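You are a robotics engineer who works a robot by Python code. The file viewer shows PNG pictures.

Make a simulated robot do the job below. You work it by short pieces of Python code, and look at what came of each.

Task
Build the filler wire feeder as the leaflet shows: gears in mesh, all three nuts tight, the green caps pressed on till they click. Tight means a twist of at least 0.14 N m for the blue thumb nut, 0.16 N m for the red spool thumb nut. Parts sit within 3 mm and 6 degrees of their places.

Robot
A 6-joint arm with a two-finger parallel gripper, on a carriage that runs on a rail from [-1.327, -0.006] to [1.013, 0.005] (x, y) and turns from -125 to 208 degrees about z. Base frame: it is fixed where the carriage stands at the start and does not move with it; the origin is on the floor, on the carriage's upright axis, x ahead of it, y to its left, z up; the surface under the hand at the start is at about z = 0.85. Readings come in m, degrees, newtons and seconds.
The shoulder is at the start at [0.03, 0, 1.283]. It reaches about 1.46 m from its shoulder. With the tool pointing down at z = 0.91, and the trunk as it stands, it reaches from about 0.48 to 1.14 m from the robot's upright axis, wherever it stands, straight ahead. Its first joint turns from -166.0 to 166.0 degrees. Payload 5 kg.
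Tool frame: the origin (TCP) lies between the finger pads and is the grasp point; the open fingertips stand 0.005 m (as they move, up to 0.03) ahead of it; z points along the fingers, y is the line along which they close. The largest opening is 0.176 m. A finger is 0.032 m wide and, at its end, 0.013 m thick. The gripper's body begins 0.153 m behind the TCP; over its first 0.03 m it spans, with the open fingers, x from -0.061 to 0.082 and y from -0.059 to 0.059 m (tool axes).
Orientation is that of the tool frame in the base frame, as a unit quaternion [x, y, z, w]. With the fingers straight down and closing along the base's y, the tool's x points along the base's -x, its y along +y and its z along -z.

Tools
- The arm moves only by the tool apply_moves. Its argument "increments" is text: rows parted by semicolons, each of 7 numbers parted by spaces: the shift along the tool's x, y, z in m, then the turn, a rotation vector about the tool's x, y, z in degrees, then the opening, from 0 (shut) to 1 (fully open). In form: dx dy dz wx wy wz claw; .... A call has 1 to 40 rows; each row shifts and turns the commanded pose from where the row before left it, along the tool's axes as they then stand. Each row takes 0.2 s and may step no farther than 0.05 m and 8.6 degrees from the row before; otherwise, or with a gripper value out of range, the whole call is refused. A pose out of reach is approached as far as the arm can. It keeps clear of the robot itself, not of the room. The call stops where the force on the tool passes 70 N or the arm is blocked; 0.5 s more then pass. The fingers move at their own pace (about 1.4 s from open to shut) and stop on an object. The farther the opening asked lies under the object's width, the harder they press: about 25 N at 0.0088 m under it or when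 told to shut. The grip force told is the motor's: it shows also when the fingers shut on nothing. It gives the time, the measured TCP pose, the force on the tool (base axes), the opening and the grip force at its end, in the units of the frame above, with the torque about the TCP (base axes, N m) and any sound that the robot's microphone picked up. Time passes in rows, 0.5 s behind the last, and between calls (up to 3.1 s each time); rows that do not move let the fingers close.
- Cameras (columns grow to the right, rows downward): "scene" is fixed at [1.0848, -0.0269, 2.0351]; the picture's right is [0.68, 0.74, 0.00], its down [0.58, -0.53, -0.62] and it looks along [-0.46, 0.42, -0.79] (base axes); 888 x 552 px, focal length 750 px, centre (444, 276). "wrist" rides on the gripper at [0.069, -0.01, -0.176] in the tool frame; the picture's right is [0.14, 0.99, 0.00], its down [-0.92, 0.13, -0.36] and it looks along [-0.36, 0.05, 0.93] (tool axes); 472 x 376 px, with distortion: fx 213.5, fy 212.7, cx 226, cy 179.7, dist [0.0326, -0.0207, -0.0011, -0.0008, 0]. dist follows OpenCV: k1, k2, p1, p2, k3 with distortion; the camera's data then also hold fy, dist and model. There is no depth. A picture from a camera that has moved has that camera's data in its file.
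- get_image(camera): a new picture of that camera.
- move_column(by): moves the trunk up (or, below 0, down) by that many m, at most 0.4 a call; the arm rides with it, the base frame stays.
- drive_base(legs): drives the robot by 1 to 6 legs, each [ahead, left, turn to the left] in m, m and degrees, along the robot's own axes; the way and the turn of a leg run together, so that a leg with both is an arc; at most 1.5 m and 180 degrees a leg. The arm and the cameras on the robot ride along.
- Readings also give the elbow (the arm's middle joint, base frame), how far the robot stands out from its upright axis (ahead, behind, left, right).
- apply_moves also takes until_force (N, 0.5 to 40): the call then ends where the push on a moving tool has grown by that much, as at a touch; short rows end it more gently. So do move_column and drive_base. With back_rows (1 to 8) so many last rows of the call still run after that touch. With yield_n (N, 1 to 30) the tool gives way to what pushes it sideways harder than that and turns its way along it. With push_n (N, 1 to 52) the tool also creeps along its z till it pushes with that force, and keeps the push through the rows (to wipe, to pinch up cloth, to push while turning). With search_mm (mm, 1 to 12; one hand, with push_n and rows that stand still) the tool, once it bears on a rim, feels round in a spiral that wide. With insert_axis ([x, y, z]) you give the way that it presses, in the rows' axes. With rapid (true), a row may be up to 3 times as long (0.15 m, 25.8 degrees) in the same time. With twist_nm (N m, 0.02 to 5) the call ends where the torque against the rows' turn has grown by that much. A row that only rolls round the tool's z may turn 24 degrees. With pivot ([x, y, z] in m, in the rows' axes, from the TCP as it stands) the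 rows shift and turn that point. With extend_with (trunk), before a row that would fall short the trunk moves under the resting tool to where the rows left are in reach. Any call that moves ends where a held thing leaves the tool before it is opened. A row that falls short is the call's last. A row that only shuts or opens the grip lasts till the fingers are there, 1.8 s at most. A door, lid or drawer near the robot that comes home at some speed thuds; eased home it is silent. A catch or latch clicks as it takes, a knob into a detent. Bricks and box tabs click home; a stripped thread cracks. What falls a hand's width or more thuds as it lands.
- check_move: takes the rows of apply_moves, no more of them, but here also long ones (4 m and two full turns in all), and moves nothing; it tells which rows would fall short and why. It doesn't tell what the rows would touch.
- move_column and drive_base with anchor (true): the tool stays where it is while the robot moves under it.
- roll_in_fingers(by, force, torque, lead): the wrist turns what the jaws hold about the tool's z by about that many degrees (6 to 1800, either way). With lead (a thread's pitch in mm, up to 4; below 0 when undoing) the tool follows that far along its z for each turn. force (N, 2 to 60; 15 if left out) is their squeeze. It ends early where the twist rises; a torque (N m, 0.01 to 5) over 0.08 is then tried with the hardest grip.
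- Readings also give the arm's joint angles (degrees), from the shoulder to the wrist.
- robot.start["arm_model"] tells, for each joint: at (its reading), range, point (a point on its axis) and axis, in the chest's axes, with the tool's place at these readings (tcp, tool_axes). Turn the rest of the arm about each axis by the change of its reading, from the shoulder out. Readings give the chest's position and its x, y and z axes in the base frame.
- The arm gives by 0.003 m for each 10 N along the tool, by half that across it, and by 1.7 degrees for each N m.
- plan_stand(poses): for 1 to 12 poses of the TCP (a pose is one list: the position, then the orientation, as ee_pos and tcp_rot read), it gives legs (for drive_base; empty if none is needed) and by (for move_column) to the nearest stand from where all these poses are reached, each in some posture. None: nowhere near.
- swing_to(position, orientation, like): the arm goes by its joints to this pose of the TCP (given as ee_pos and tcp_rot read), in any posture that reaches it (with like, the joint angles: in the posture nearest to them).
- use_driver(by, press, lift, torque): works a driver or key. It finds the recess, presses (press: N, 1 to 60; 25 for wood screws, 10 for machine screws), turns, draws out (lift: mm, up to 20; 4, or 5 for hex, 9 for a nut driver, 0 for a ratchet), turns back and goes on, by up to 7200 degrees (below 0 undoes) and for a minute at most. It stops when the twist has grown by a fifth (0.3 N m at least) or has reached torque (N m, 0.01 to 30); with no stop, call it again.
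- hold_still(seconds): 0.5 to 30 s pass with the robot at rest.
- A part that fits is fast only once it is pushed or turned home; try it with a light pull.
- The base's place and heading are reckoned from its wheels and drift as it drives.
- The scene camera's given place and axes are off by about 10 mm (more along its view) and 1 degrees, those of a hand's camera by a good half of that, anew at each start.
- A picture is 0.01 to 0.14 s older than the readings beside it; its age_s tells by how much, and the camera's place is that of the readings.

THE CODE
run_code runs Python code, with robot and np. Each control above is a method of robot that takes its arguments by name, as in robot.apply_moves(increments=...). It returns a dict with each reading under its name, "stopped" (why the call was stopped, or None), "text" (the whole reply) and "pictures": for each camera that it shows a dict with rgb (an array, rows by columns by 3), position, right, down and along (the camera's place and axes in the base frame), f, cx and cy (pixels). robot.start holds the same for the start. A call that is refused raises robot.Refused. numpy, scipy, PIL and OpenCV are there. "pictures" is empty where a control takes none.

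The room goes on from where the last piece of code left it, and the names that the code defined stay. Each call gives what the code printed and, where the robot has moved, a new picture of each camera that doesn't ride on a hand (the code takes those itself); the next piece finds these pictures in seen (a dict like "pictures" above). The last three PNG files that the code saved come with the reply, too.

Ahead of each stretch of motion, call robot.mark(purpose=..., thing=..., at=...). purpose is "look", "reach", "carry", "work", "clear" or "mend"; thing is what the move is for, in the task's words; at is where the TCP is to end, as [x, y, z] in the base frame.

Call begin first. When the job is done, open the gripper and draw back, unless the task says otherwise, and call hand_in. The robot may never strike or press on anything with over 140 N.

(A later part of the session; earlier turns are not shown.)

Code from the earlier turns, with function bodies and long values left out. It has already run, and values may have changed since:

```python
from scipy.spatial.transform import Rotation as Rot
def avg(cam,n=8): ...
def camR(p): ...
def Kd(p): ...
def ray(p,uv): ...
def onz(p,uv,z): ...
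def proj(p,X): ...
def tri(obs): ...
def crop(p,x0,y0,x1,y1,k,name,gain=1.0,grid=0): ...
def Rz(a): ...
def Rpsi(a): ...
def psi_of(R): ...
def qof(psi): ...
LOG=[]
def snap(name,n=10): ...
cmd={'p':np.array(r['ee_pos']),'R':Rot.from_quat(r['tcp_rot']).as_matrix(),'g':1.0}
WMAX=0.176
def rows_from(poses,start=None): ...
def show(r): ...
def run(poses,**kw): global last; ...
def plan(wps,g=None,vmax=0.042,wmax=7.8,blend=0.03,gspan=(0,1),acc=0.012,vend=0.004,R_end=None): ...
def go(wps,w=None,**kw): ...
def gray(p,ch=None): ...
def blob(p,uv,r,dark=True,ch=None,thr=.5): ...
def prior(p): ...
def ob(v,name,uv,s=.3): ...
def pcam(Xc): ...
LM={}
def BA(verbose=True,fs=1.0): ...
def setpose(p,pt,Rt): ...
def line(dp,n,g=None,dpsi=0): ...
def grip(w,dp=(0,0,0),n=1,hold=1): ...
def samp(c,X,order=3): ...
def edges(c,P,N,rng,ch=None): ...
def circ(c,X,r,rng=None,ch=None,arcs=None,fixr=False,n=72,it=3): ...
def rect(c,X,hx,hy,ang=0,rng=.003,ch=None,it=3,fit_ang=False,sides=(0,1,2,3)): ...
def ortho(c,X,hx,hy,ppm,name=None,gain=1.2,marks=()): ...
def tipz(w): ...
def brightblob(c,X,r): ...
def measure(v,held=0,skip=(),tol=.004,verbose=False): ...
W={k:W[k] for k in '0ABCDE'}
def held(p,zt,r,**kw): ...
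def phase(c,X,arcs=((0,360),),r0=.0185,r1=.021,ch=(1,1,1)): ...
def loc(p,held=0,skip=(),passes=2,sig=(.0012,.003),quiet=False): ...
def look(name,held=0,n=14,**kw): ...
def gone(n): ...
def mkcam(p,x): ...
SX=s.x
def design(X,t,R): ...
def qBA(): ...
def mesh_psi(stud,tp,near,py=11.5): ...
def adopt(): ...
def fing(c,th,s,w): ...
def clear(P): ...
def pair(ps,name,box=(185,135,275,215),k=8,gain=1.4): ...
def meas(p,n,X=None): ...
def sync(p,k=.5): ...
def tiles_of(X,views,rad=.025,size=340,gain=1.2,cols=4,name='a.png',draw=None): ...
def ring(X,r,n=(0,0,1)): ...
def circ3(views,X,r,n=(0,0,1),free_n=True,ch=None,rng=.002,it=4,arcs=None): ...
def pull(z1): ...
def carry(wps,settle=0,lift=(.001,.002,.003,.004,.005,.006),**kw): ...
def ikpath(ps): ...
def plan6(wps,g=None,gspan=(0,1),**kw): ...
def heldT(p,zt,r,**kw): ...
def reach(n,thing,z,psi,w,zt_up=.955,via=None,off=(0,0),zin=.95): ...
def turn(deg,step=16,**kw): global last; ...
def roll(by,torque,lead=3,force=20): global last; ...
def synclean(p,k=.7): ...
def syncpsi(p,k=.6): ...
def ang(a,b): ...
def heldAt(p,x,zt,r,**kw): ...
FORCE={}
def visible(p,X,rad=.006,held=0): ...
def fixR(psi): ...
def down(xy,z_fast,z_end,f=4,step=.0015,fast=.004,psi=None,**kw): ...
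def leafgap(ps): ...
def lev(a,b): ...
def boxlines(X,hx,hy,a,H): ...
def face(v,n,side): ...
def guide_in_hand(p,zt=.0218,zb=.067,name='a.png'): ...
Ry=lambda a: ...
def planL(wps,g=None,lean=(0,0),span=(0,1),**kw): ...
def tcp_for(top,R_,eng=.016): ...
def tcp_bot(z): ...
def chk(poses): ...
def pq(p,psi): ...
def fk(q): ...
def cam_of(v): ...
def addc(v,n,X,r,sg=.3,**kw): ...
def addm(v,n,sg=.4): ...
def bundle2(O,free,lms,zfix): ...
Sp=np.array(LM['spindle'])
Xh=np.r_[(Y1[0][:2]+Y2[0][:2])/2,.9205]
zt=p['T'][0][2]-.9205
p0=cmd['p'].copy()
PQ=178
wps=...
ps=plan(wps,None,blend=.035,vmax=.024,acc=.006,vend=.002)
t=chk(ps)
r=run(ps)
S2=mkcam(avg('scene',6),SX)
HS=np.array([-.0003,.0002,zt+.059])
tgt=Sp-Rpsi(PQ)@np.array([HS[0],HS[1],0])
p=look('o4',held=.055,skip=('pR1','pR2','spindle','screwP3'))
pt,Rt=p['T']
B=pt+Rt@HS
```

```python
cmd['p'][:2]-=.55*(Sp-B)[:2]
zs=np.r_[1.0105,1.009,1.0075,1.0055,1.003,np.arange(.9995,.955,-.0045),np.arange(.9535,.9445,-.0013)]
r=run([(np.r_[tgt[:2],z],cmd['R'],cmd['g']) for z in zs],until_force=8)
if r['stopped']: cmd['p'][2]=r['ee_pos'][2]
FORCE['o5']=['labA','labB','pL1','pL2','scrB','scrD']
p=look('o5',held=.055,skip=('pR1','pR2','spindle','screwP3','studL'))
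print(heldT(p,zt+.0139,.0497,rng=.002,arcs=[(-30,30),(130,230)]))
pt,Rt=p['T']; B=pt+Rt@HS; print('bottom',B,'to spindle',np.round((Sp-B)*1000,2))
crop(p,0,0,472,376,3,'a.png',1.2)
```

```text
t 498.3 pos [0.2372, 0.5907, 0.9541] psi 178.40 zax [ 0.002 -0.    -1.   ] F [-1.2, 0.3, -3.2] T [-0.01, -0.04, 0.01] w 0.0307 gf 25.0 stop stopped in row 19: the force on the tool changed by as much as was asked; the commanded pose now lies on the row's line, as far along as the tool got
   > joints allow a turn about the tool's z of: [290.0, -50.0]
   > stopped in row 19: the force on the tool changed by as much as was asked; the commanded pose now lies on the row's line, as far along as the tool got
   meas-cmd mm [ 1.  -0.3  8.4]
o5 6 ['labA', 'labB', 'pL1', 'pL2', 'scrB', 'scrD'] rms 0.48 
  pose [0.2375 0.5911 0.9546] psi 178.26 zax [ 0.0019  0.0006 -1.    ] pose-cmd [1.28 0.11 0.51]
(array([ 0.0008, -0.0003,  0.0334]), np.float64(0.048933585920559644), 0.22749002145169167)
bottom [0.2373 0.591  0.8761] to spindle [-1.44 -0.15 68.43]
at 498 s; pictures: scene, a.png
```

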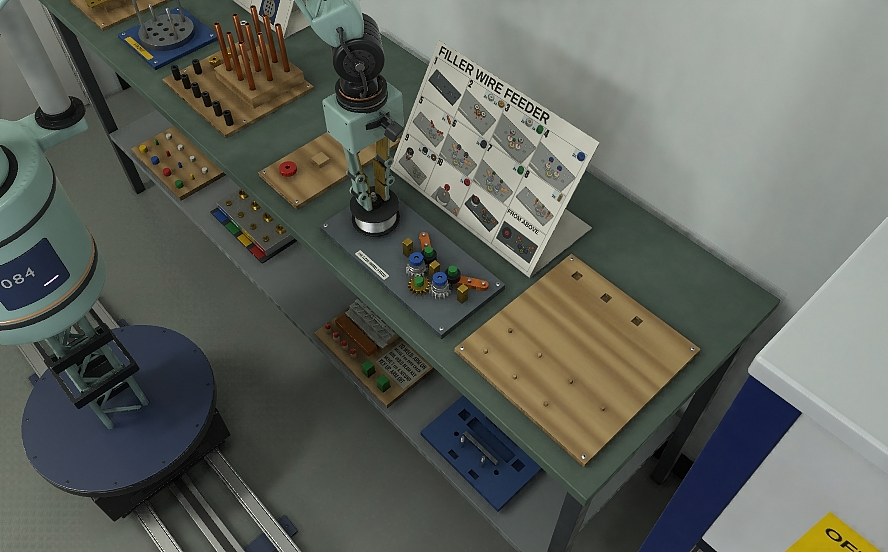

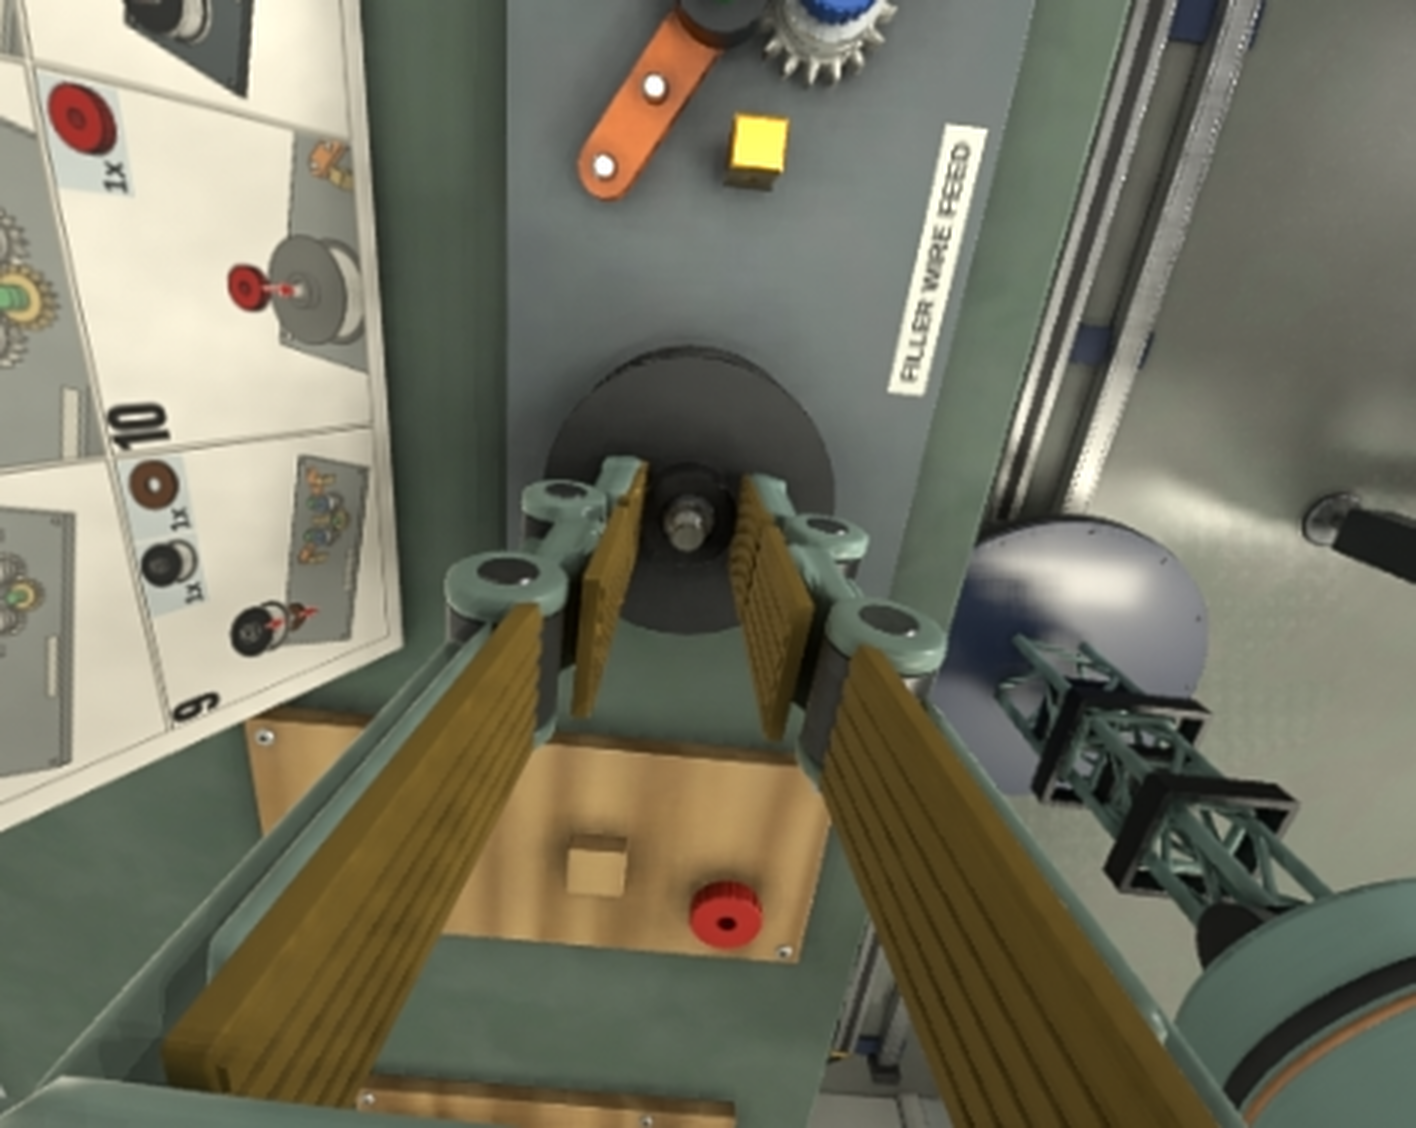

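```python
pair([W['o2'],W['o3'],W['o5']],'a.png',box=(175,105,285,220),k=5,gain=2.0)
for v in ('o1','o2','o3','o4','o5'):
    print(v,[ (np.round(heldT(W[v],zt+.0139+d,.0497,rng=.003,arcs=[(-25,25),(70,110),(250,290)],fixr=True)[0]*1000,2), round(heldT(W[v],zt+.0139+d,.0497,rng=.003,arcs=[(-25,25),(95,125),(235,265)])[1]*1000,2)) for d in (0,.004)])
S3=mkcam(avg('scene',10),SX)
tiles_of(np.r_[Sp[:2],.89],[S3],rad=.08,size=800,cols=1,name='b.png',gain=1.5,draw=[ring(np.r_[Sp[:2],.8707],.0497),ring(np.r_[Sp[:2],.8707+.045],.0497)])
```

```text
o1 [(array([-0.39,  0.13, 33.39]), np.float64(49.82)), (array([-2.69,  1.54, 37.39]), np.float64(50.79))]
o2 [(array([-0.39,  0.28, 33.39]), np.float64(49.78)), (array([-2.73,  0.27, 37.39]), np.float64(50.75))]
o3 [(array([ 2.28,  1.32, 33.39]), np.float64(48.69)), (array([ 0.02,  0.18, 37.39]), np.float64(49.64))]
o4 [(array([ 1.63,  1.07, 33.39]), np.float64(48.8)), (array([-0.52,  0.14, 37.39]), np.float64(49.76))]
o5 [(array([ 1.55,  1.  , 33.39]), np.float64(48.78)), (array([-0.69,  0.02, 37.39]), np.float64(49.74))]
at 498 s; pictures: a.png, b.png
```

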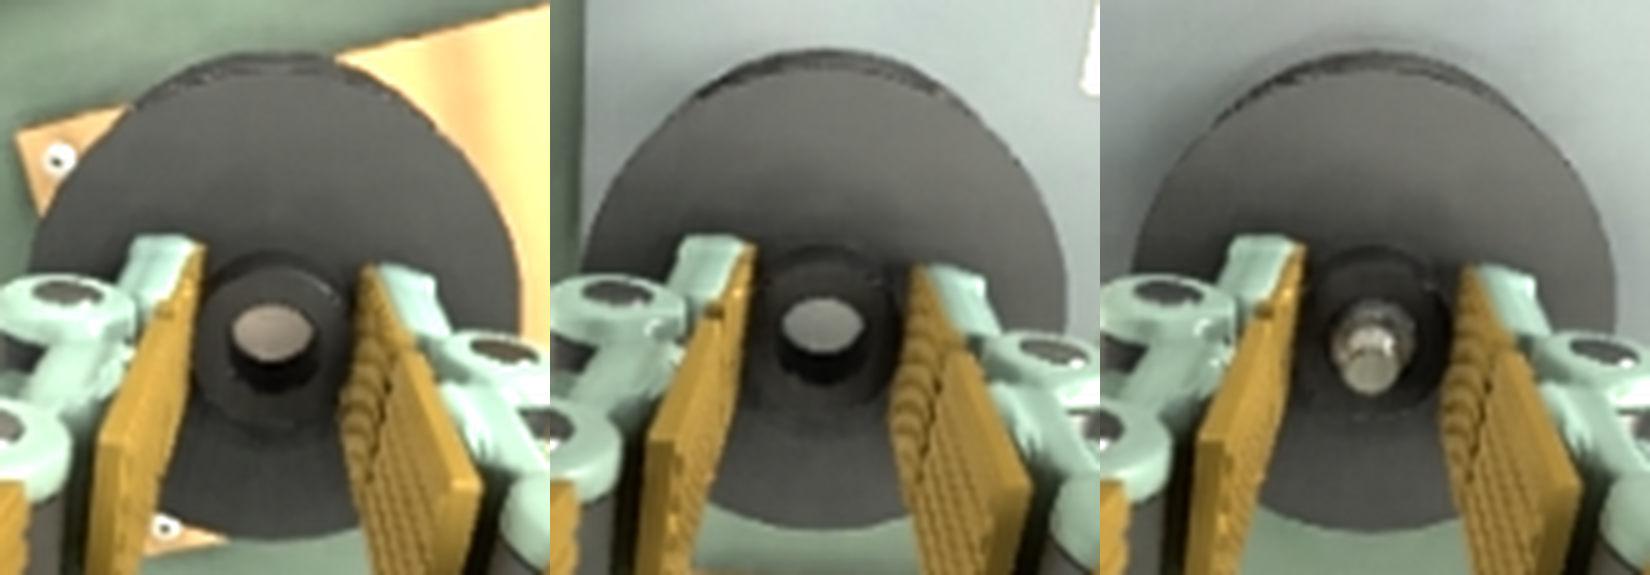

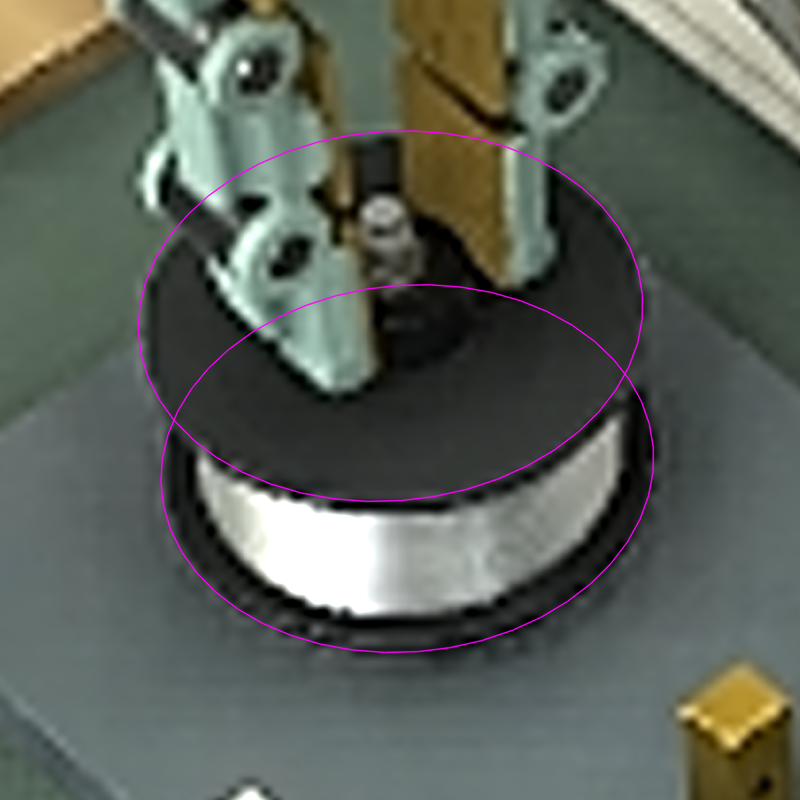

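```python
for i,l in enumerate(LOG):
    if 'roll' in l['text'].lower() and 'fingers' in l['text'].lower():
        for j in (i-3,i-2,i-1,i):
            m=LOG[j]; print(j,m['time_s'],m['ee_pos'],m['joint angles'][4:],m['width'],m['force'],m['wrist_torque'],m['stopped'])
        print('   ',[x for x in l['text'].split('\n') if 'roll' in x.lower() or 'twist' in x.lower()])
Xr=LM['red']; PN=200
g_save=cmd['g']; cmd['g']=.044/WMAX
wps=[(np.r_[cmd['p'][:2],.992],180),([.13,.57,.985],188),([Xr[0]+.004,Xr[1],.945],PN-2),([Xr[0],Xr[1],.915],PN)]
psD=plan(wps,.054/WMAX,blend=.026,vend=.003,gspan=(.3,.8)); cmd['g']=g_save
print(chk(psD)); print(np.c_[np.round([q for q,R_,g in psD],3),np.round(ikpath(psD),0)])
```

```text
51 127.6 [0.3907, 0.5658, 0.9415] [-1.1, 8.6, -156.0] 0.0261 [-0.5, 0.0, -0.6] [0.07, 0.0, 0.0] None
52 130.2 [0.3924, 0.5656, 0.9296] [-1.8, 7.4, -155.4] 0.0261 [-1.3, 1.0, 0.4] [-0.04, 0.0, 0.02] stopped in row 11: the force on the tool changed by as much as was asked; the commanded pose now lies on the row's line, as far along as the tool got
53 135.9 [0.3925, 0.5642, 0.9273] [-1.1, 6.0, 163.6] 0.0252 [-3.3, 1.8, 3.3] [0.28, 0.14, 0.04] None
54 180.0 [0.3934, 0.5652, 0.926] [-5.7, 6.5, 49.3] 0.0383 [-1.2, 0.6, 0.7] [0.01, 0.0, -0.03] None
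    ['fingers rolled: 600.0']
52 130.2 [0.3924, 0.5656, 0.9296] [-1.8, 7.4, -155.4] 0.0261 [-1.3, 1.0, 0.4] [-0.04, 0.0, 0.02] stopped in row 11: the force on the tool changed by as much as was asked; the commanded pose now lies on the row's line, as far along as the tool got
53 135.9 [0.3925, 0.5642, 0.9273] [-1.1, 6.0, 163.6] 0.0252 [-3.3, 1.8, 3.3] [0.28, 0.14, 0.04] None
54 180.0 [0.3934, 0.5652, 0.926] [-5.7, 6.5, 49.3] 0.0383 [-1.2, 0.6, 0.7] [0.01, 0.0, -0.03] None
55 202.3 [0.3933, 0.5649, 0.9258] [3.6, 6.5, -48.6] 0.0383 [0.5, -0.7, 0.9] [-0.02, 0.0, 0.0] the twist at the wrist rose to the torque asked for
    ['fingers rolled: 140.0', 'stopped: the twist at the wrist rose to the torque asked for']
58 212.9 [0.4599, 0.566, 0.9429] [2.1, 10.6, -160.8] 0.0251 [-0.2, 0.0, 0.1] [0.01, -0.03, 0.01] None
59 215.8 [0.4581, 0.5655, 0.9294] [2.2, 9.4, -160.7] 0.0251 [0.5, -0.9, -0.3] [0.02, -0.08, -0.04] stopped in row 12: the force on the tool changed by as much as was asked; the commanded pose now lies on the row's line, as far along as the tool got
60 221.2 [0.4587, 0.566, 0.9277] [-1.0, 9.1, 143.1] 0.0251 [5.7, 1.1, 4.4] [-0.5, -0.3, 0.0] None
61 283.6 [0.4581, 0.5636, 0.9183] [17.3, 6.7, 173.5] 0.0384 [-0.7, 0.7, 0.0] [0.0, 0.0, 0.02] None
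    ['fingers rolled: 273.0']
60 221.2 [0.4587, 0.566, 0.9277] [-1.0, 9.1, 143.1] 0.0251 [5.7, 1.1, 4.4] [-0.5, -0.3, 0.0] None
61 283.6 [0.4581, 0.5636, 0.9183] [17.3, 6.7, 173.5] 0.0384 [-0.7, 0.7, 0.0] [0.0, 0.0, 0.02] None
62 285.6 [0.4594, 0.5656, 0.9275] [-1.7, 9.7, 158.7] 0.0393 [0.4, -0.4, -0.4] [0.03, 0.04, 0.01] None
63 324.0 [0.4585, 0.5667, 0.9271] [-1.2, 9.4, 25.1] 0.0393 [0.8, -1.2, 0.5] [-0.06, 0.03, 0.0] the twist at the wrist rose to the torque asked for
    ['fingers rolled: 507.0', 'stopped: the twist at the wrist rose to the torque asked for']
every row is in reach
[[   0.236    0.591    0.963  -57.      45.       0.     113.       0.      22.    -122.   ]
 [   0.235    0.591    0.98   -57.      43.      -0.     113.       0.      24.    -123.   ]
 [   0.213    0.586    0.99   -58.      42.       0.     115.       0.      23.    -124.   ]
 [   0.179    0.58     0.988  -61.      41.       0.     118.       0.      21.    -124.   ]
 [   0.141    0.572    0.985  -63.      40.       0.     121.       0.      18.    -124.   ]
 [   0.104    0.565    0.977  -66.      40.       0.     124.       0.      16.    -124.   ]
 [   0.068    0.558    0.966  -69.      40.       0.     127.       0.      13.    -124.   ]
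 [   0.033    0.551    0.956  -72.      41.       0.     129.       0.      10.    -124.   ]
 [   0.006    0.545    0.945  -74.      42.       0.     131.       0.       7.    -124.   ]
 [  -0.005    0.544    0.929  -75.      43.       0.     131.       0.       5.    -124.   ]
 [  -0.006    0.544    0.918  -75.      44.       0.     131.       0.       4.    -125.   ]
 [  -0.007    0.544    0.915  -75.      45.       0.     131.       0.       4.    -125.   ]]
at 498 s; pictures: scene
```

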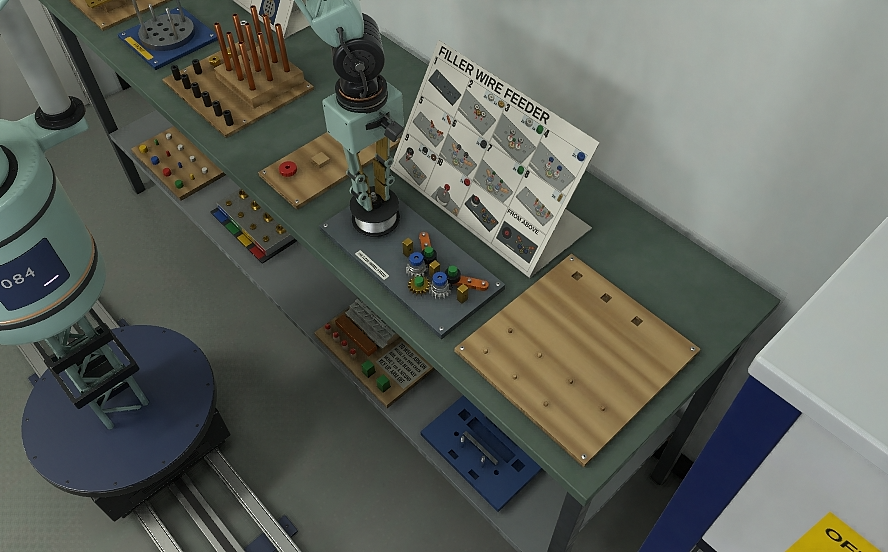

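```python
sync(p,.5); syncpsi(p,.6)
g_save=cmd['g']; cmd['g']=.044/WMAX
psD=plan(wps,.054/WMAX,blend=.026,vend=.003,gspan=(.3,.8)); cmd['g']=g_save
robot.mark(purpose='clear',thing='spool',at=[cmd['p'][0],cmd['p'][1],.992])
grip(.044,hold=1)
robot.mark(purpose='reach',thing='red spool thumb nut',at=[Xr[0],Xr[1],.896])
r=run(psD); cmd['psi']=PN; print(r['joint angles'])
p=look('p0',skip=('pL1','pL2','pR1','pR2','studL','studR','labA','spindle'))
Y1=circ(p['c'],Xr,.0053,rng=.002); Y2=circ(p['c'],Xr,.0193,rng=.002,arcs=[(70,330)]); print(Y1,Y2)
print('in tool',np.round(p['T'][1].T@(Y1[0]-p['T'][0])*1000,2))
crop(p,0,0,472,376,3,'a.png',1.2)
S3=mkcam(avg('scene',10),SX)
tiles_of(np.r_[Sp[:2],.90],[S3],rad=.08,size=800,cols=1,name='b.png',gain=1.6,draw=[ring(np.r_[Sp[:2],.8707],.0497),ring(np.r_[Sp[:2],.8707+.045],.0497),ring(np.r_[Sp[:2],.8707+.059],.016)])
```

```text
t 499.3 pos [0.2372, 0.5908, 0.9541] psi 178.40 zax [ 0.002 -0.    -1.   ] F [-0.2, 0.2, 0.1] T [0.01, 0.03, 0.0] w 0.0436 gf 0.1 stop None
   > mean force: [-0.14, -0.04, -0.59]
   > joints allow a turn about the tool's z of: [290.0, -50.0]
   meas-cmd mm [ 0.4 -0.3 -0.3]
t 502.2 pos [-0.0063, 0.543, 0.9151] psi -160.19 zax [-0.0023  0.0016 -1.    ] F [0.2, -0.1, -0.4] T [-0.04, -0.04, -0.02] w 0.054 gf 0.0 stop None
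   > joints allow a turn about the tool's z of: [310.0, -50.0]
   meas-cmd mm [ 0.4 -0.7  0.1]
[-75.1, 44.5, 0.0, 131.7, 0.5, 3.7, -125.6]
p0 2 ['scrA', 'scrB'] rms 0.13 
  pose [-0.0058  0.5435  0.9155] psi -160.02 zax [-0.0011  0.0013 -1.    ] pose-cmd [ 0.88 -0.19  0.49]
(array([-0.0067,  0.5435,  0.8776]), np.float64(0.00537419976081525), 0.07266661250164351) (array([-0.0066,  0.5435,  0.8776]), np.float64(0.01920101294013175), 0.21440442708164564)
in tool [-0.84 -0.28 37.9 ]
at 502 s; pictures: scene, a.png, b.png
```

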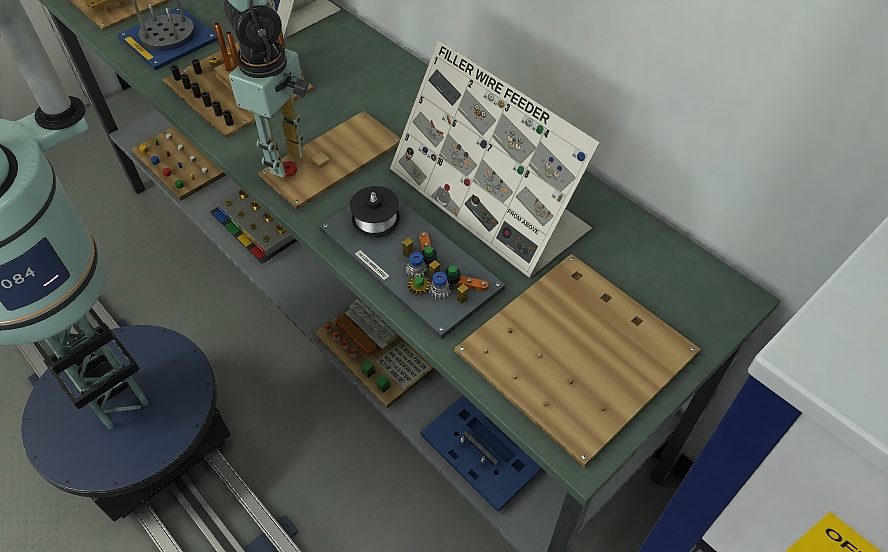

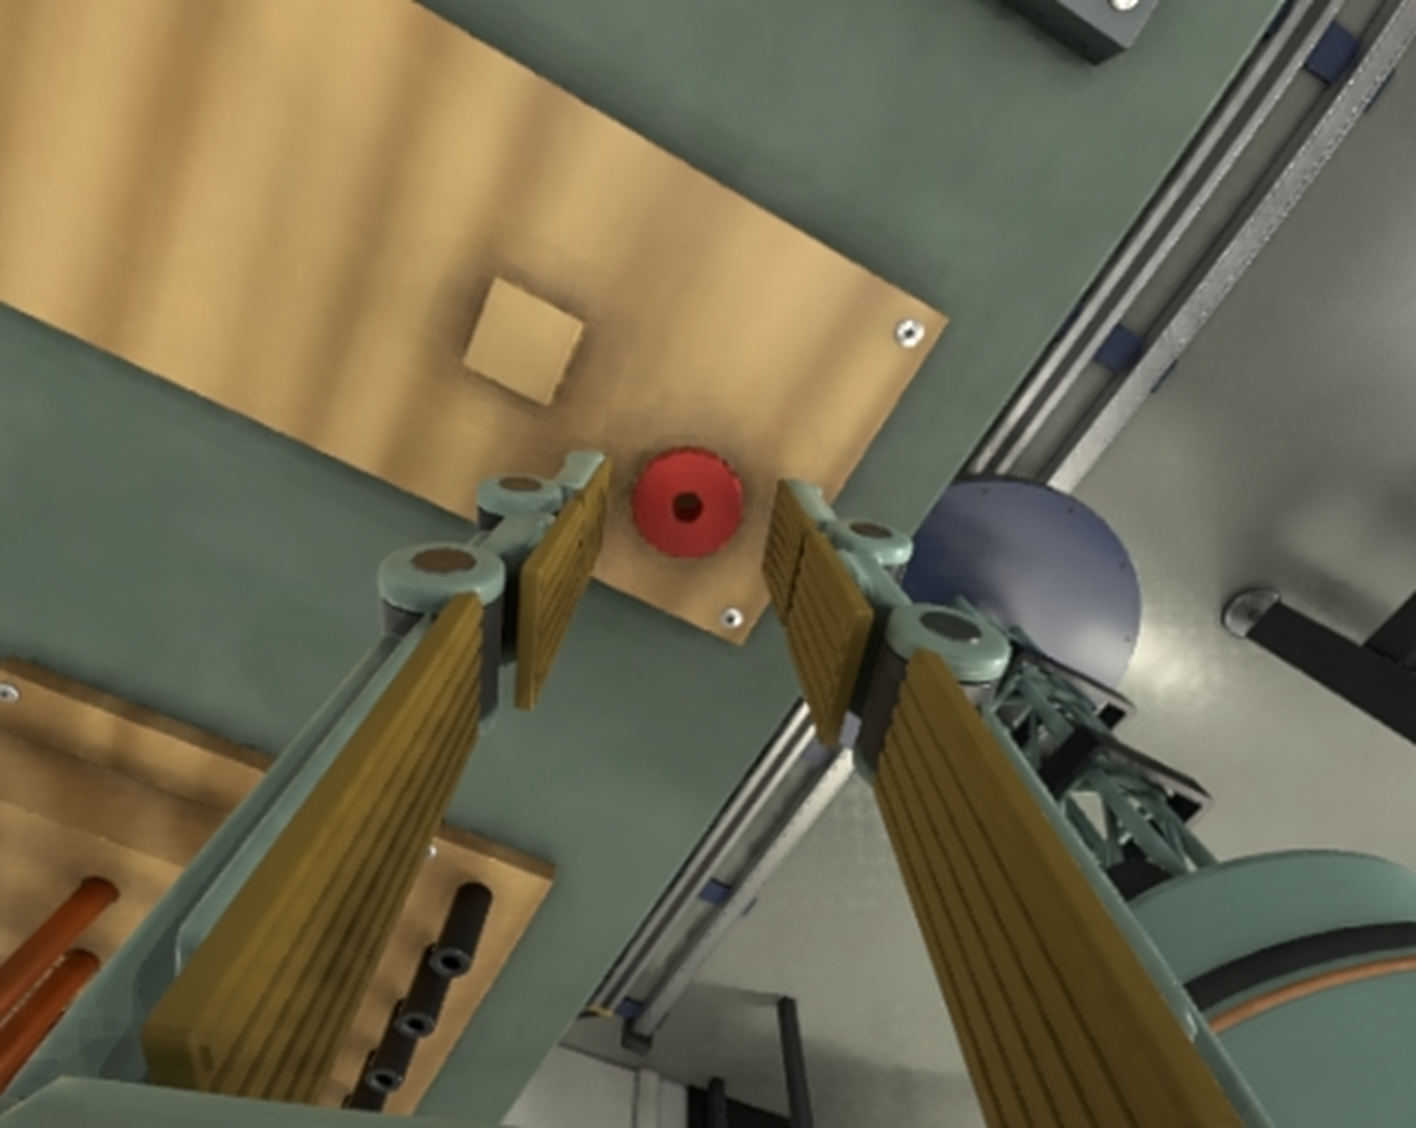

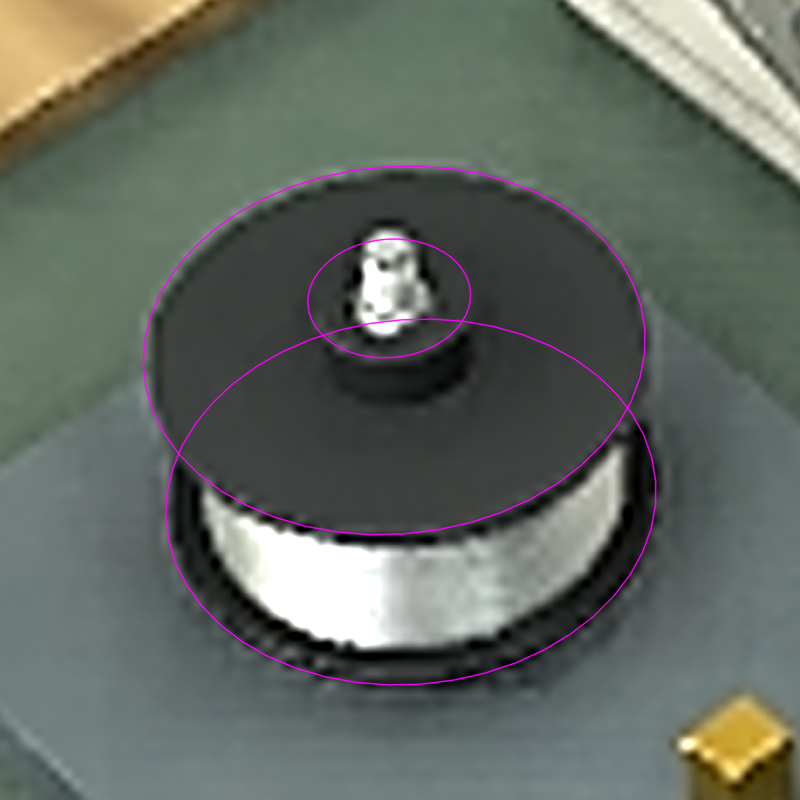

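```python
Xr=np.r_[(Y1[0][:2]+Y2[0][:2])/2,.8776]
sync(p,.55)
ps=plan([([Xr[0],Xr[1],.8962],PN)],.048/WMAX,vend=.003)
ps+=[(ps[-1][0],ps[-1][1],.026/WMAX)]*2
robot.mark(purpose='reach',thing='red spool thumb nut',at=[Xr[0],Xr[1],.8962])
r=run(ps); print(r['joint angles'])
p=look('p1',held=.022,skip=('pL1','pL2','pR1','pR2','studL','studR','labA','spindle'))
zt=p['T'][0][2]-.8776; print('zt',zt)
print(heldT(p,zt,.0053,rng=.0015)); print(heldT(p,zt,.0192,rng=.002,arcs=[(-60,60)],fixr=True))
crop(p,185,125,280,210,9,'a.png',1.5)
```

```text
t 503.8 pos [-0.0072, 0.5437, 0.8961] psi -160.08 zax [-0.0023  0.0016 -1.    ] F [0.3, -0.1, 0.5] T [0.01, 0.02, 0.03] w 0.0377 gf 24.5 stop None
   > mean force: [-0.35, -0.18, 0.07]
   > joints allow a turn about the tool's z of: [320.0, -60.0]
   meas-cmd mm [-0.5  0.2 -0.1]
[-75.2, 46.5, 0.0, 131.4, 0.3, 2.2, -125.3]
p1 1 ['scrA'] rms 0.04 
  pose [-0.0064  0.544   0.8963] psi -160.00 zax [-0.0004  0.0005 -1.    ] pose-cmd [0.29 0.46 0.07]
zt 0.018666376773549986
(array([-0.0003,  0.0002,  0.0187]), np.float64(0.005376078919215237), 0.0674701487477544)
(array([0.0001, 0.0001, 0.0187]), 0.0192, 0.14678848445446663)
at 504 s; pictures: scene, a.png
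```

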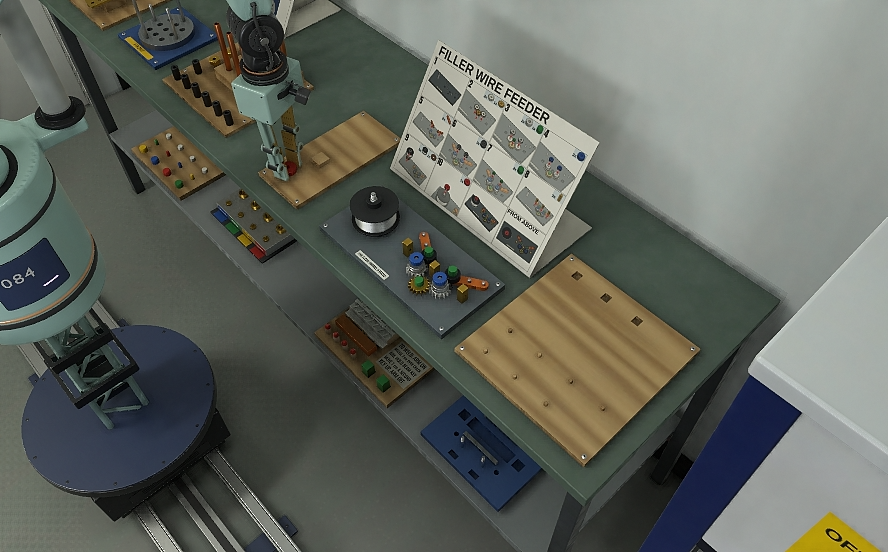

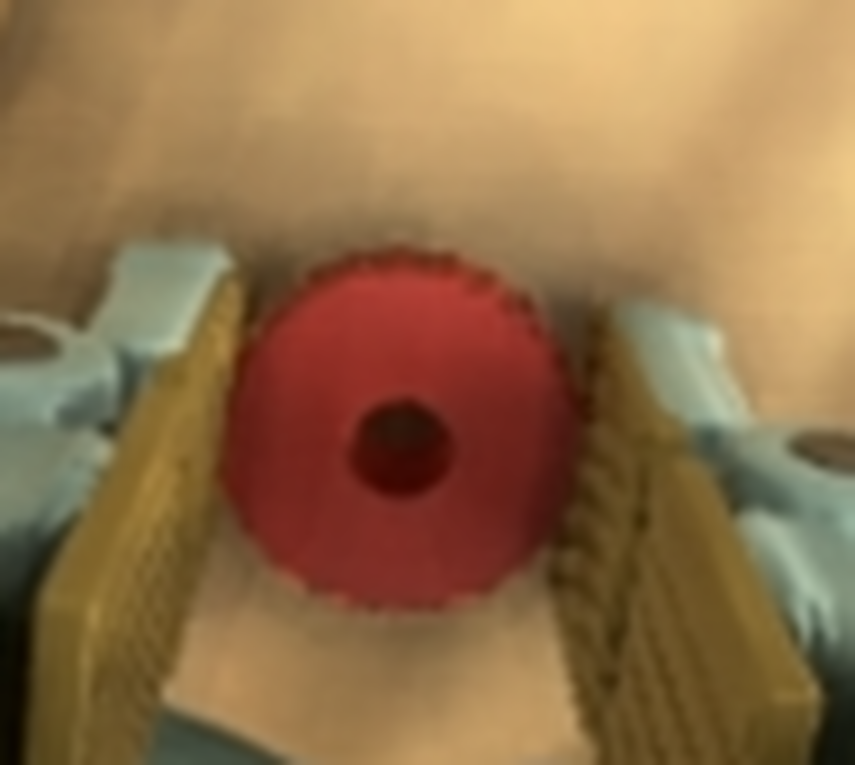

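```python
HN=np.array([-.0002,0,zt+.016]); PT=215
tgt=Sp-Rpsi(PT)@np.array([HN[0],0,0])
syncpsi(p,.5)
wps=[([cmd['p'][0]+.02,cmd['p'][1]+.004,.95],PN+1),([.16,.576,.998],210),([tgt[0],tgt[1],.998],PT),([tgt[0],tgt[1],.9482+HN[2]],PT)]
ps=plan(wps); t=chk(ps); print(t,np.round(ikpath(ps)[-1])); assert t.startswith('every')
robot.mark(purpose='carry',thing='red spool thumb nut',at=[tgt[0],tgt[1],.972])
r=carry(wps); print(r['joint angles'])
FORCE['p2']=['labA','labB','pL1','pL2','screwP3']
p=look('p2',held=.05,skip=('pR1','pR2','spindle'))
print(heldT(p,zt,.0053,rng=.0015)); print(heldT(p,zt,.0192,rng=.002,arcs=[(-60,60)]))
pt,Rt=p['T']; B=pt+Rt@HN; print('bottom',B,'to spindle',np.round((Sp-B)*1000,2))
print('flange',circ(p['c'],np.r_[Sp[:2],.9162],.0497,rng=.003,arcs=[(PT+180-100,PT+180-35),(PT+180+35,PT+180+100),(PT-20,PT+20)]))
crop(p,0,0,472,376,3,'a.png',1.2)
```

```text
every row is in reach [ -57.   43.   -0.  113.    0.   24. -158.]
t 508.2 pos [0.2351, 0.5912, 0.9824] psi -145.09 zax [-0.0031  0.0032 -1.    ] F [-0.1, 0.7, -0.1] T [-0.02, 0.0, 0.03] w 0.0377 gf 25.2 stop None
   > joints allow a turn about the tool's z of: [330.0, -10.0]
   meas-cmd mm [-1.   0.2 -0.5]
[-56.9, 43.1, 0.0, 112.8, 0.5, 24.1, -158.7]
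p2 9 ['labA', 'labB', 'screwP3', 'screwP4', 'studL', 'pL1', 'pL2', 'scrC', 'scrD'] rms 0.68 
  pose [0.2364 0.592  0.9827] psi -145.22 zax [-0.0038  0.0023 -1.    ] pose-cmd [ 0.35  1.07 -0.2 ]
(array([-0.0004,  0.0001,  0.0187]), np.float64(0.005398339613910271), 0.11585086611196732)
(array([-0.0002,  0.0003,  0.0187]), np.float64(0.019015240233287777), 0.0689580470530693)
bottom [0.2361 0.592  0.948 ] to spindle [-0.22 -1.15 -3.45]
flange (array([0.2368, 0.5911, 0.9162]), np.float64(0.049970774172877847), 0.10402587737347974)
at 508 s; pictures: scene, a.png
```

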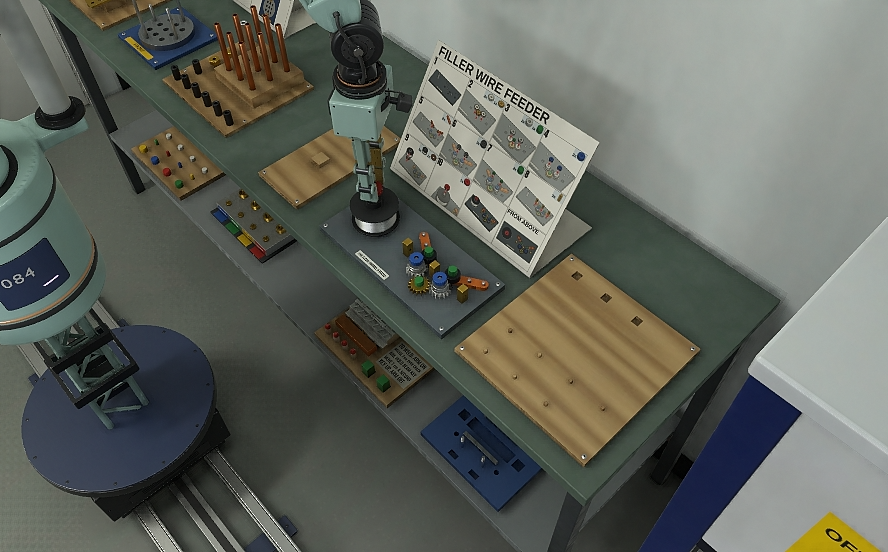

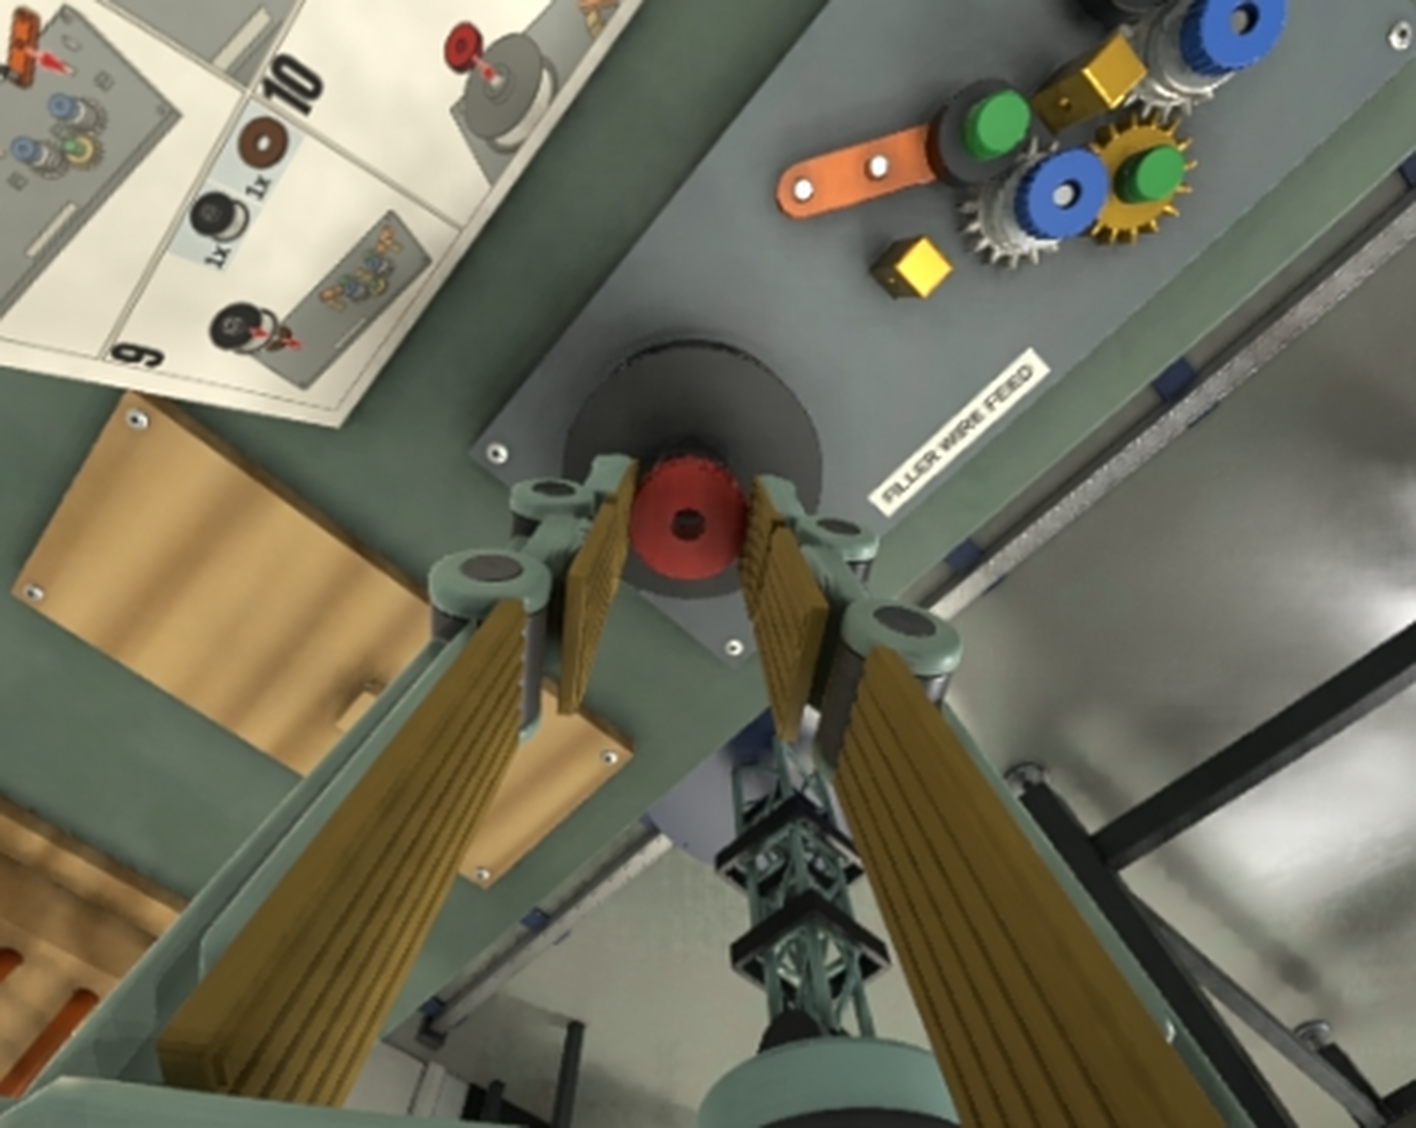

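```python
cmd['p'][:2]-=.58*(np.array([.2361,.5910])-B[:2]); synclean(p,.5)
r=down(tgt,.9812,.9655,f=4,step=.0013,psi=PT); print(r['joint angles'])
FORCE['p3']=FORCE['p2']
p=look('p3',held=.05,skip=('pR1','pR2','spindle'))
print(heldT(p,zt,.0053,rng=.0015)); print(heldT(p,zt,.0192,rng=.002,arcs=[(-60,60)]))
pt,Rt=p['T']; B=pt+Rt@HN; print('bottom',B,'to spindle',np.round((Sp-B)*1000,2))
pair([W['p2'],W['p3']],'a.png',box=(185,125,280,210),k=7,gain=1.6)
```

```text
t 510.8 pos [0.2365, 0.5912, 0.9716] psi -145.09 zax [-0.005   0.0026 -1.    ] F [-1.0, -0.9, 0.9] T [0.0, 0.01, 0.0] w 0.0377 gf 25.0 stop stopped in row 11: the force on the tool changed by as much as was asked; the commanded pose now lies on the row's line, as far along as the tool got
   > joints allow a turn about the tool's z of: [330.0, -10.0]
   > stopped in row 11: the force on the tool changed by as much as was asked; the commanded pose now lies on the row's line, as far along as the tool got
   meas-cmd mm [0.4 0.2 6.1]
   stop z 0.9716 0.971
[-56.8, 44.0, 0.0, 112.9, 0.7, 23.2, -159.0]
p3 8 ['labA', 'labB', 'screwP3', 'screwP4', 'studL', 'pL1', 'pL2', 'scrD'] rms 0.69 
  pose [0.2367 0.5915 0.9712] psi -145.24 zax [-0.0049  0.0019 -1.    ] pose-cmd [ 0.62  0.5  -0.15]
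(array([-0.0004,  0.0002,  0.0187]), np.float64(0.0054217807268777275), 0.10659627315204712)
(array([-0.0005,  0.0004,  0.0187]), np.float64(0.018739301644733565), 0.08273421394901981)
bottom [0.2363 0.5914 0.9365] to spindle [-0.45 -0.57  8.04]
at 511 s; pictures: scene, a.png
```

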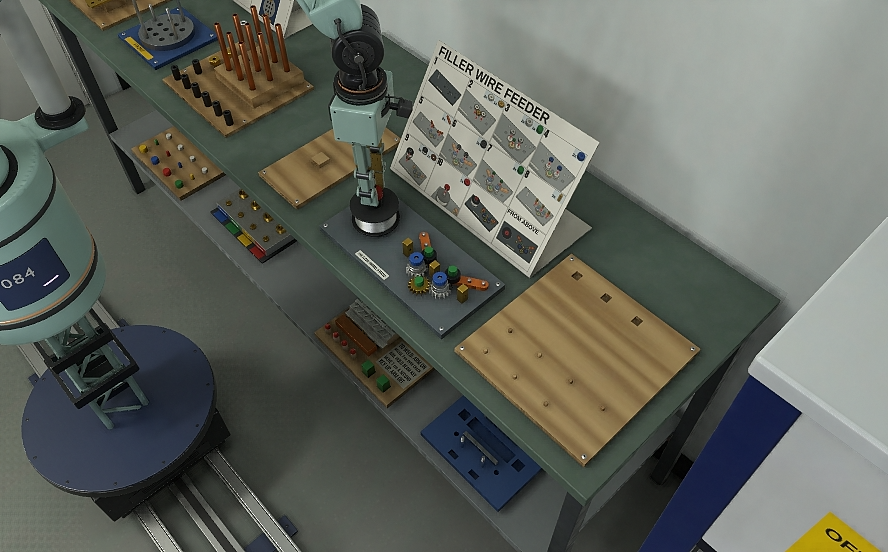

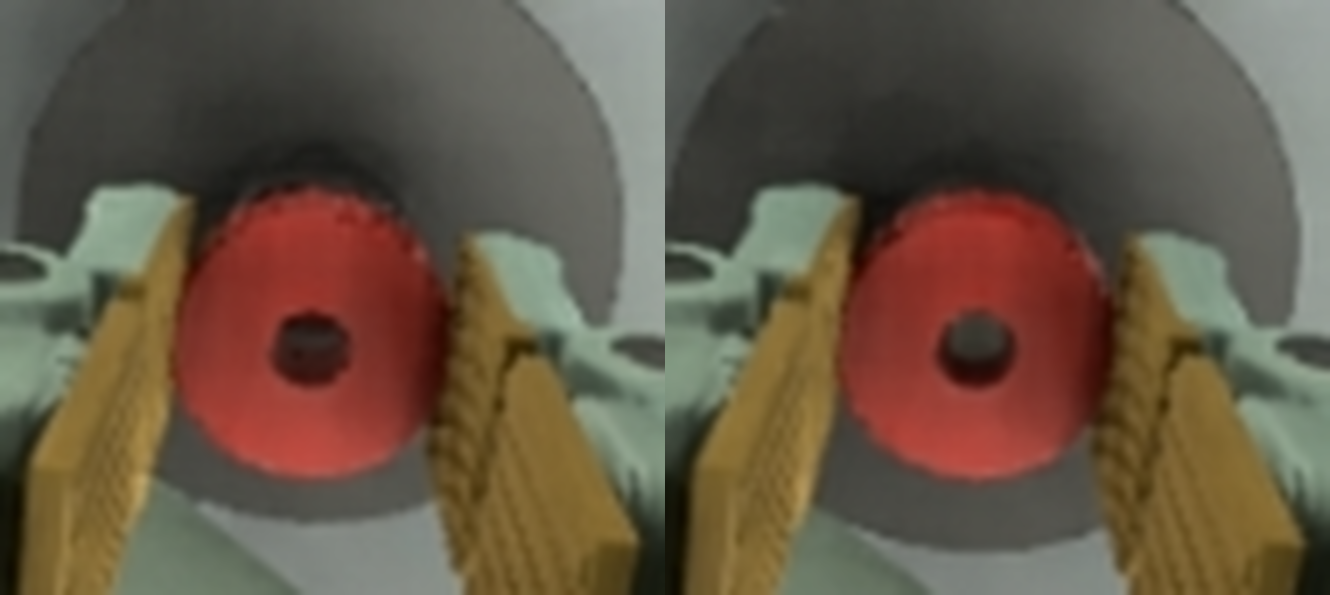

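```python
robot.mark(purpose='work',thing='red spool thumb nut',at=[tgt[0],tgt[1],.966])
r=turn(323,push_n=4,twist_nm=.15); print(r['joint angles'],cmd['psi'])
FORCE['p4']=['labB','screwP3','screwP4','pL2']
p=look('p4',held=.05,skip=('pR1','pR2','spindle'))
print(heldT(p,zt,.0053,rng=.0015))
pt,Rt=p['T']; B=pt+Rt@HN; print('bottom',B,'to spindle',np.round((Sp-B)*1000,2))
crop(p,0,0,472,376,2,'a.png',1.2)
```

```text
t 516.5 pos [0.2356, 0.5917, 0.9682] psi -107.98 zax [-0.0016 -0.0012 -1.    ] F [-7.9, 1.7, 3.8] T [0.07, -0.02, 0.04] w 0.0369 gf 24.5 stop None
   > joints allow a turn about the tool's z of: [0.0, -330.0]
[-56.8, 44.1, 0.0, 113.0, 0.3, 23.0, 164.3] -108
p4 8 ['screwP1', 'labA', 'screwP3', 'screwP4', 'studL', 'studR', 'pL1', 'pL2'] rms 0.93 
  pose [0.2361 0.5909 0.9687] psi -108.01 zax [-0.0015 -0.0013 -1.    ] pose-cmd [ 0.03 -0.05  0.5 ]
(array([0.0003, 0.0002, 0.0187]), np.float64(0.005414732004133121), 0.10632859461441287)
bottom [0.236  0.5907 0.934 ] to spindle [-0.08  0.17 10.51]
at 517 s; pictures: scene, a.png
```

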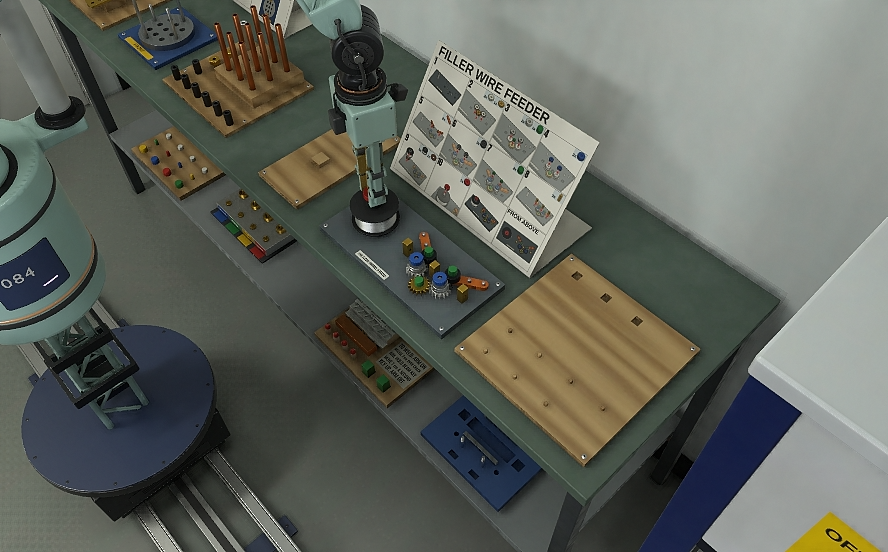

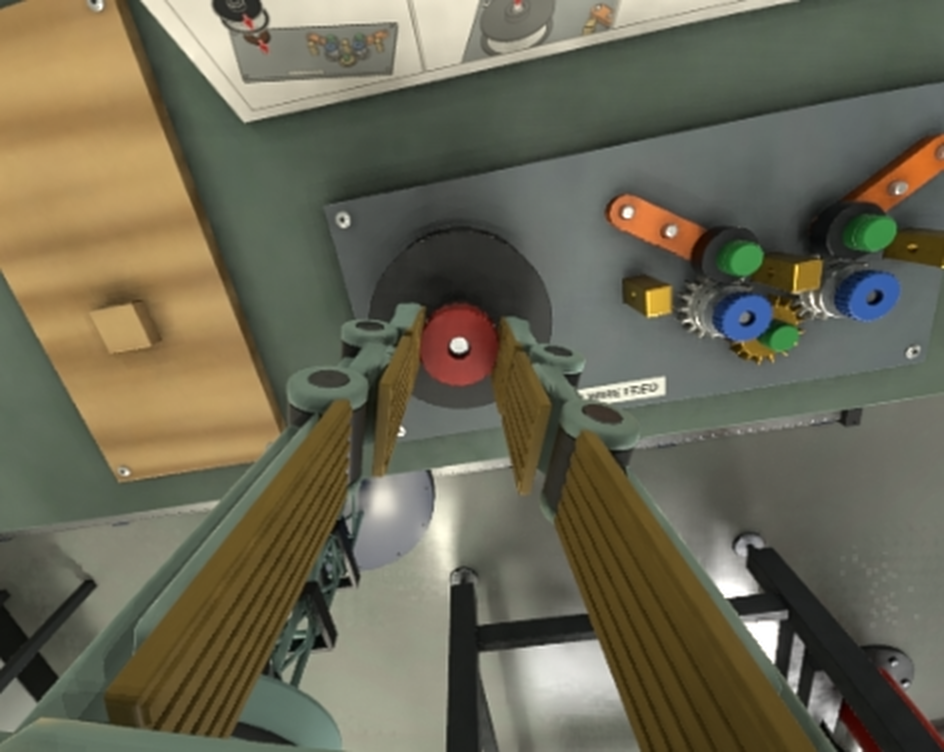

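```python
robot.mark(purpose='work',thing='red spool thumb nut',at=[tgt[0],tgt[1],.965])
r=roll(1000,.23,lead=1.5,force=25)
cmd['R']=Rot.from_quat(r['tcp_rot']).as_matrix()
p=look('p5',held=.05,skip=('pR1','pR2','spindle'))
crop(p,0,0,472,376,2,'a.png',1.2)
```

```text
t 580.0 pos [0.2349, 0.5897, 0.9672] psi 91.78 zax [ 0.0041  0.01   -0.9999] F [-0.9, -0.6, -0.1] T [-0.01, -0.01, 0.0] w 0.0552 gf 0.0 stop the twist at the wrist rose to the torque asked for
   > mean force: [-0.22, -0.01, 0.08]
   > fingers rolled: 740.0
   > strokes: 7
   > stopped: the twist at the wrist rose to the torque asked for
[-56.9, 44.2, 0.0, 113.5, 0.1, 21.6, -35.2]
p5 7 ['labA', 'labB', 'screwP3', 'studL', 'studR', 'pL1', 'scrA'] rms 0.49 
  pose [0.236  0.5908 0.9666] psi 91.74 zax [ 0.0055  0.0095 -0.9999] pose-cmd [-0.07 -0.19 -0.58]
at 580 s; pictures: scene, a.png
```

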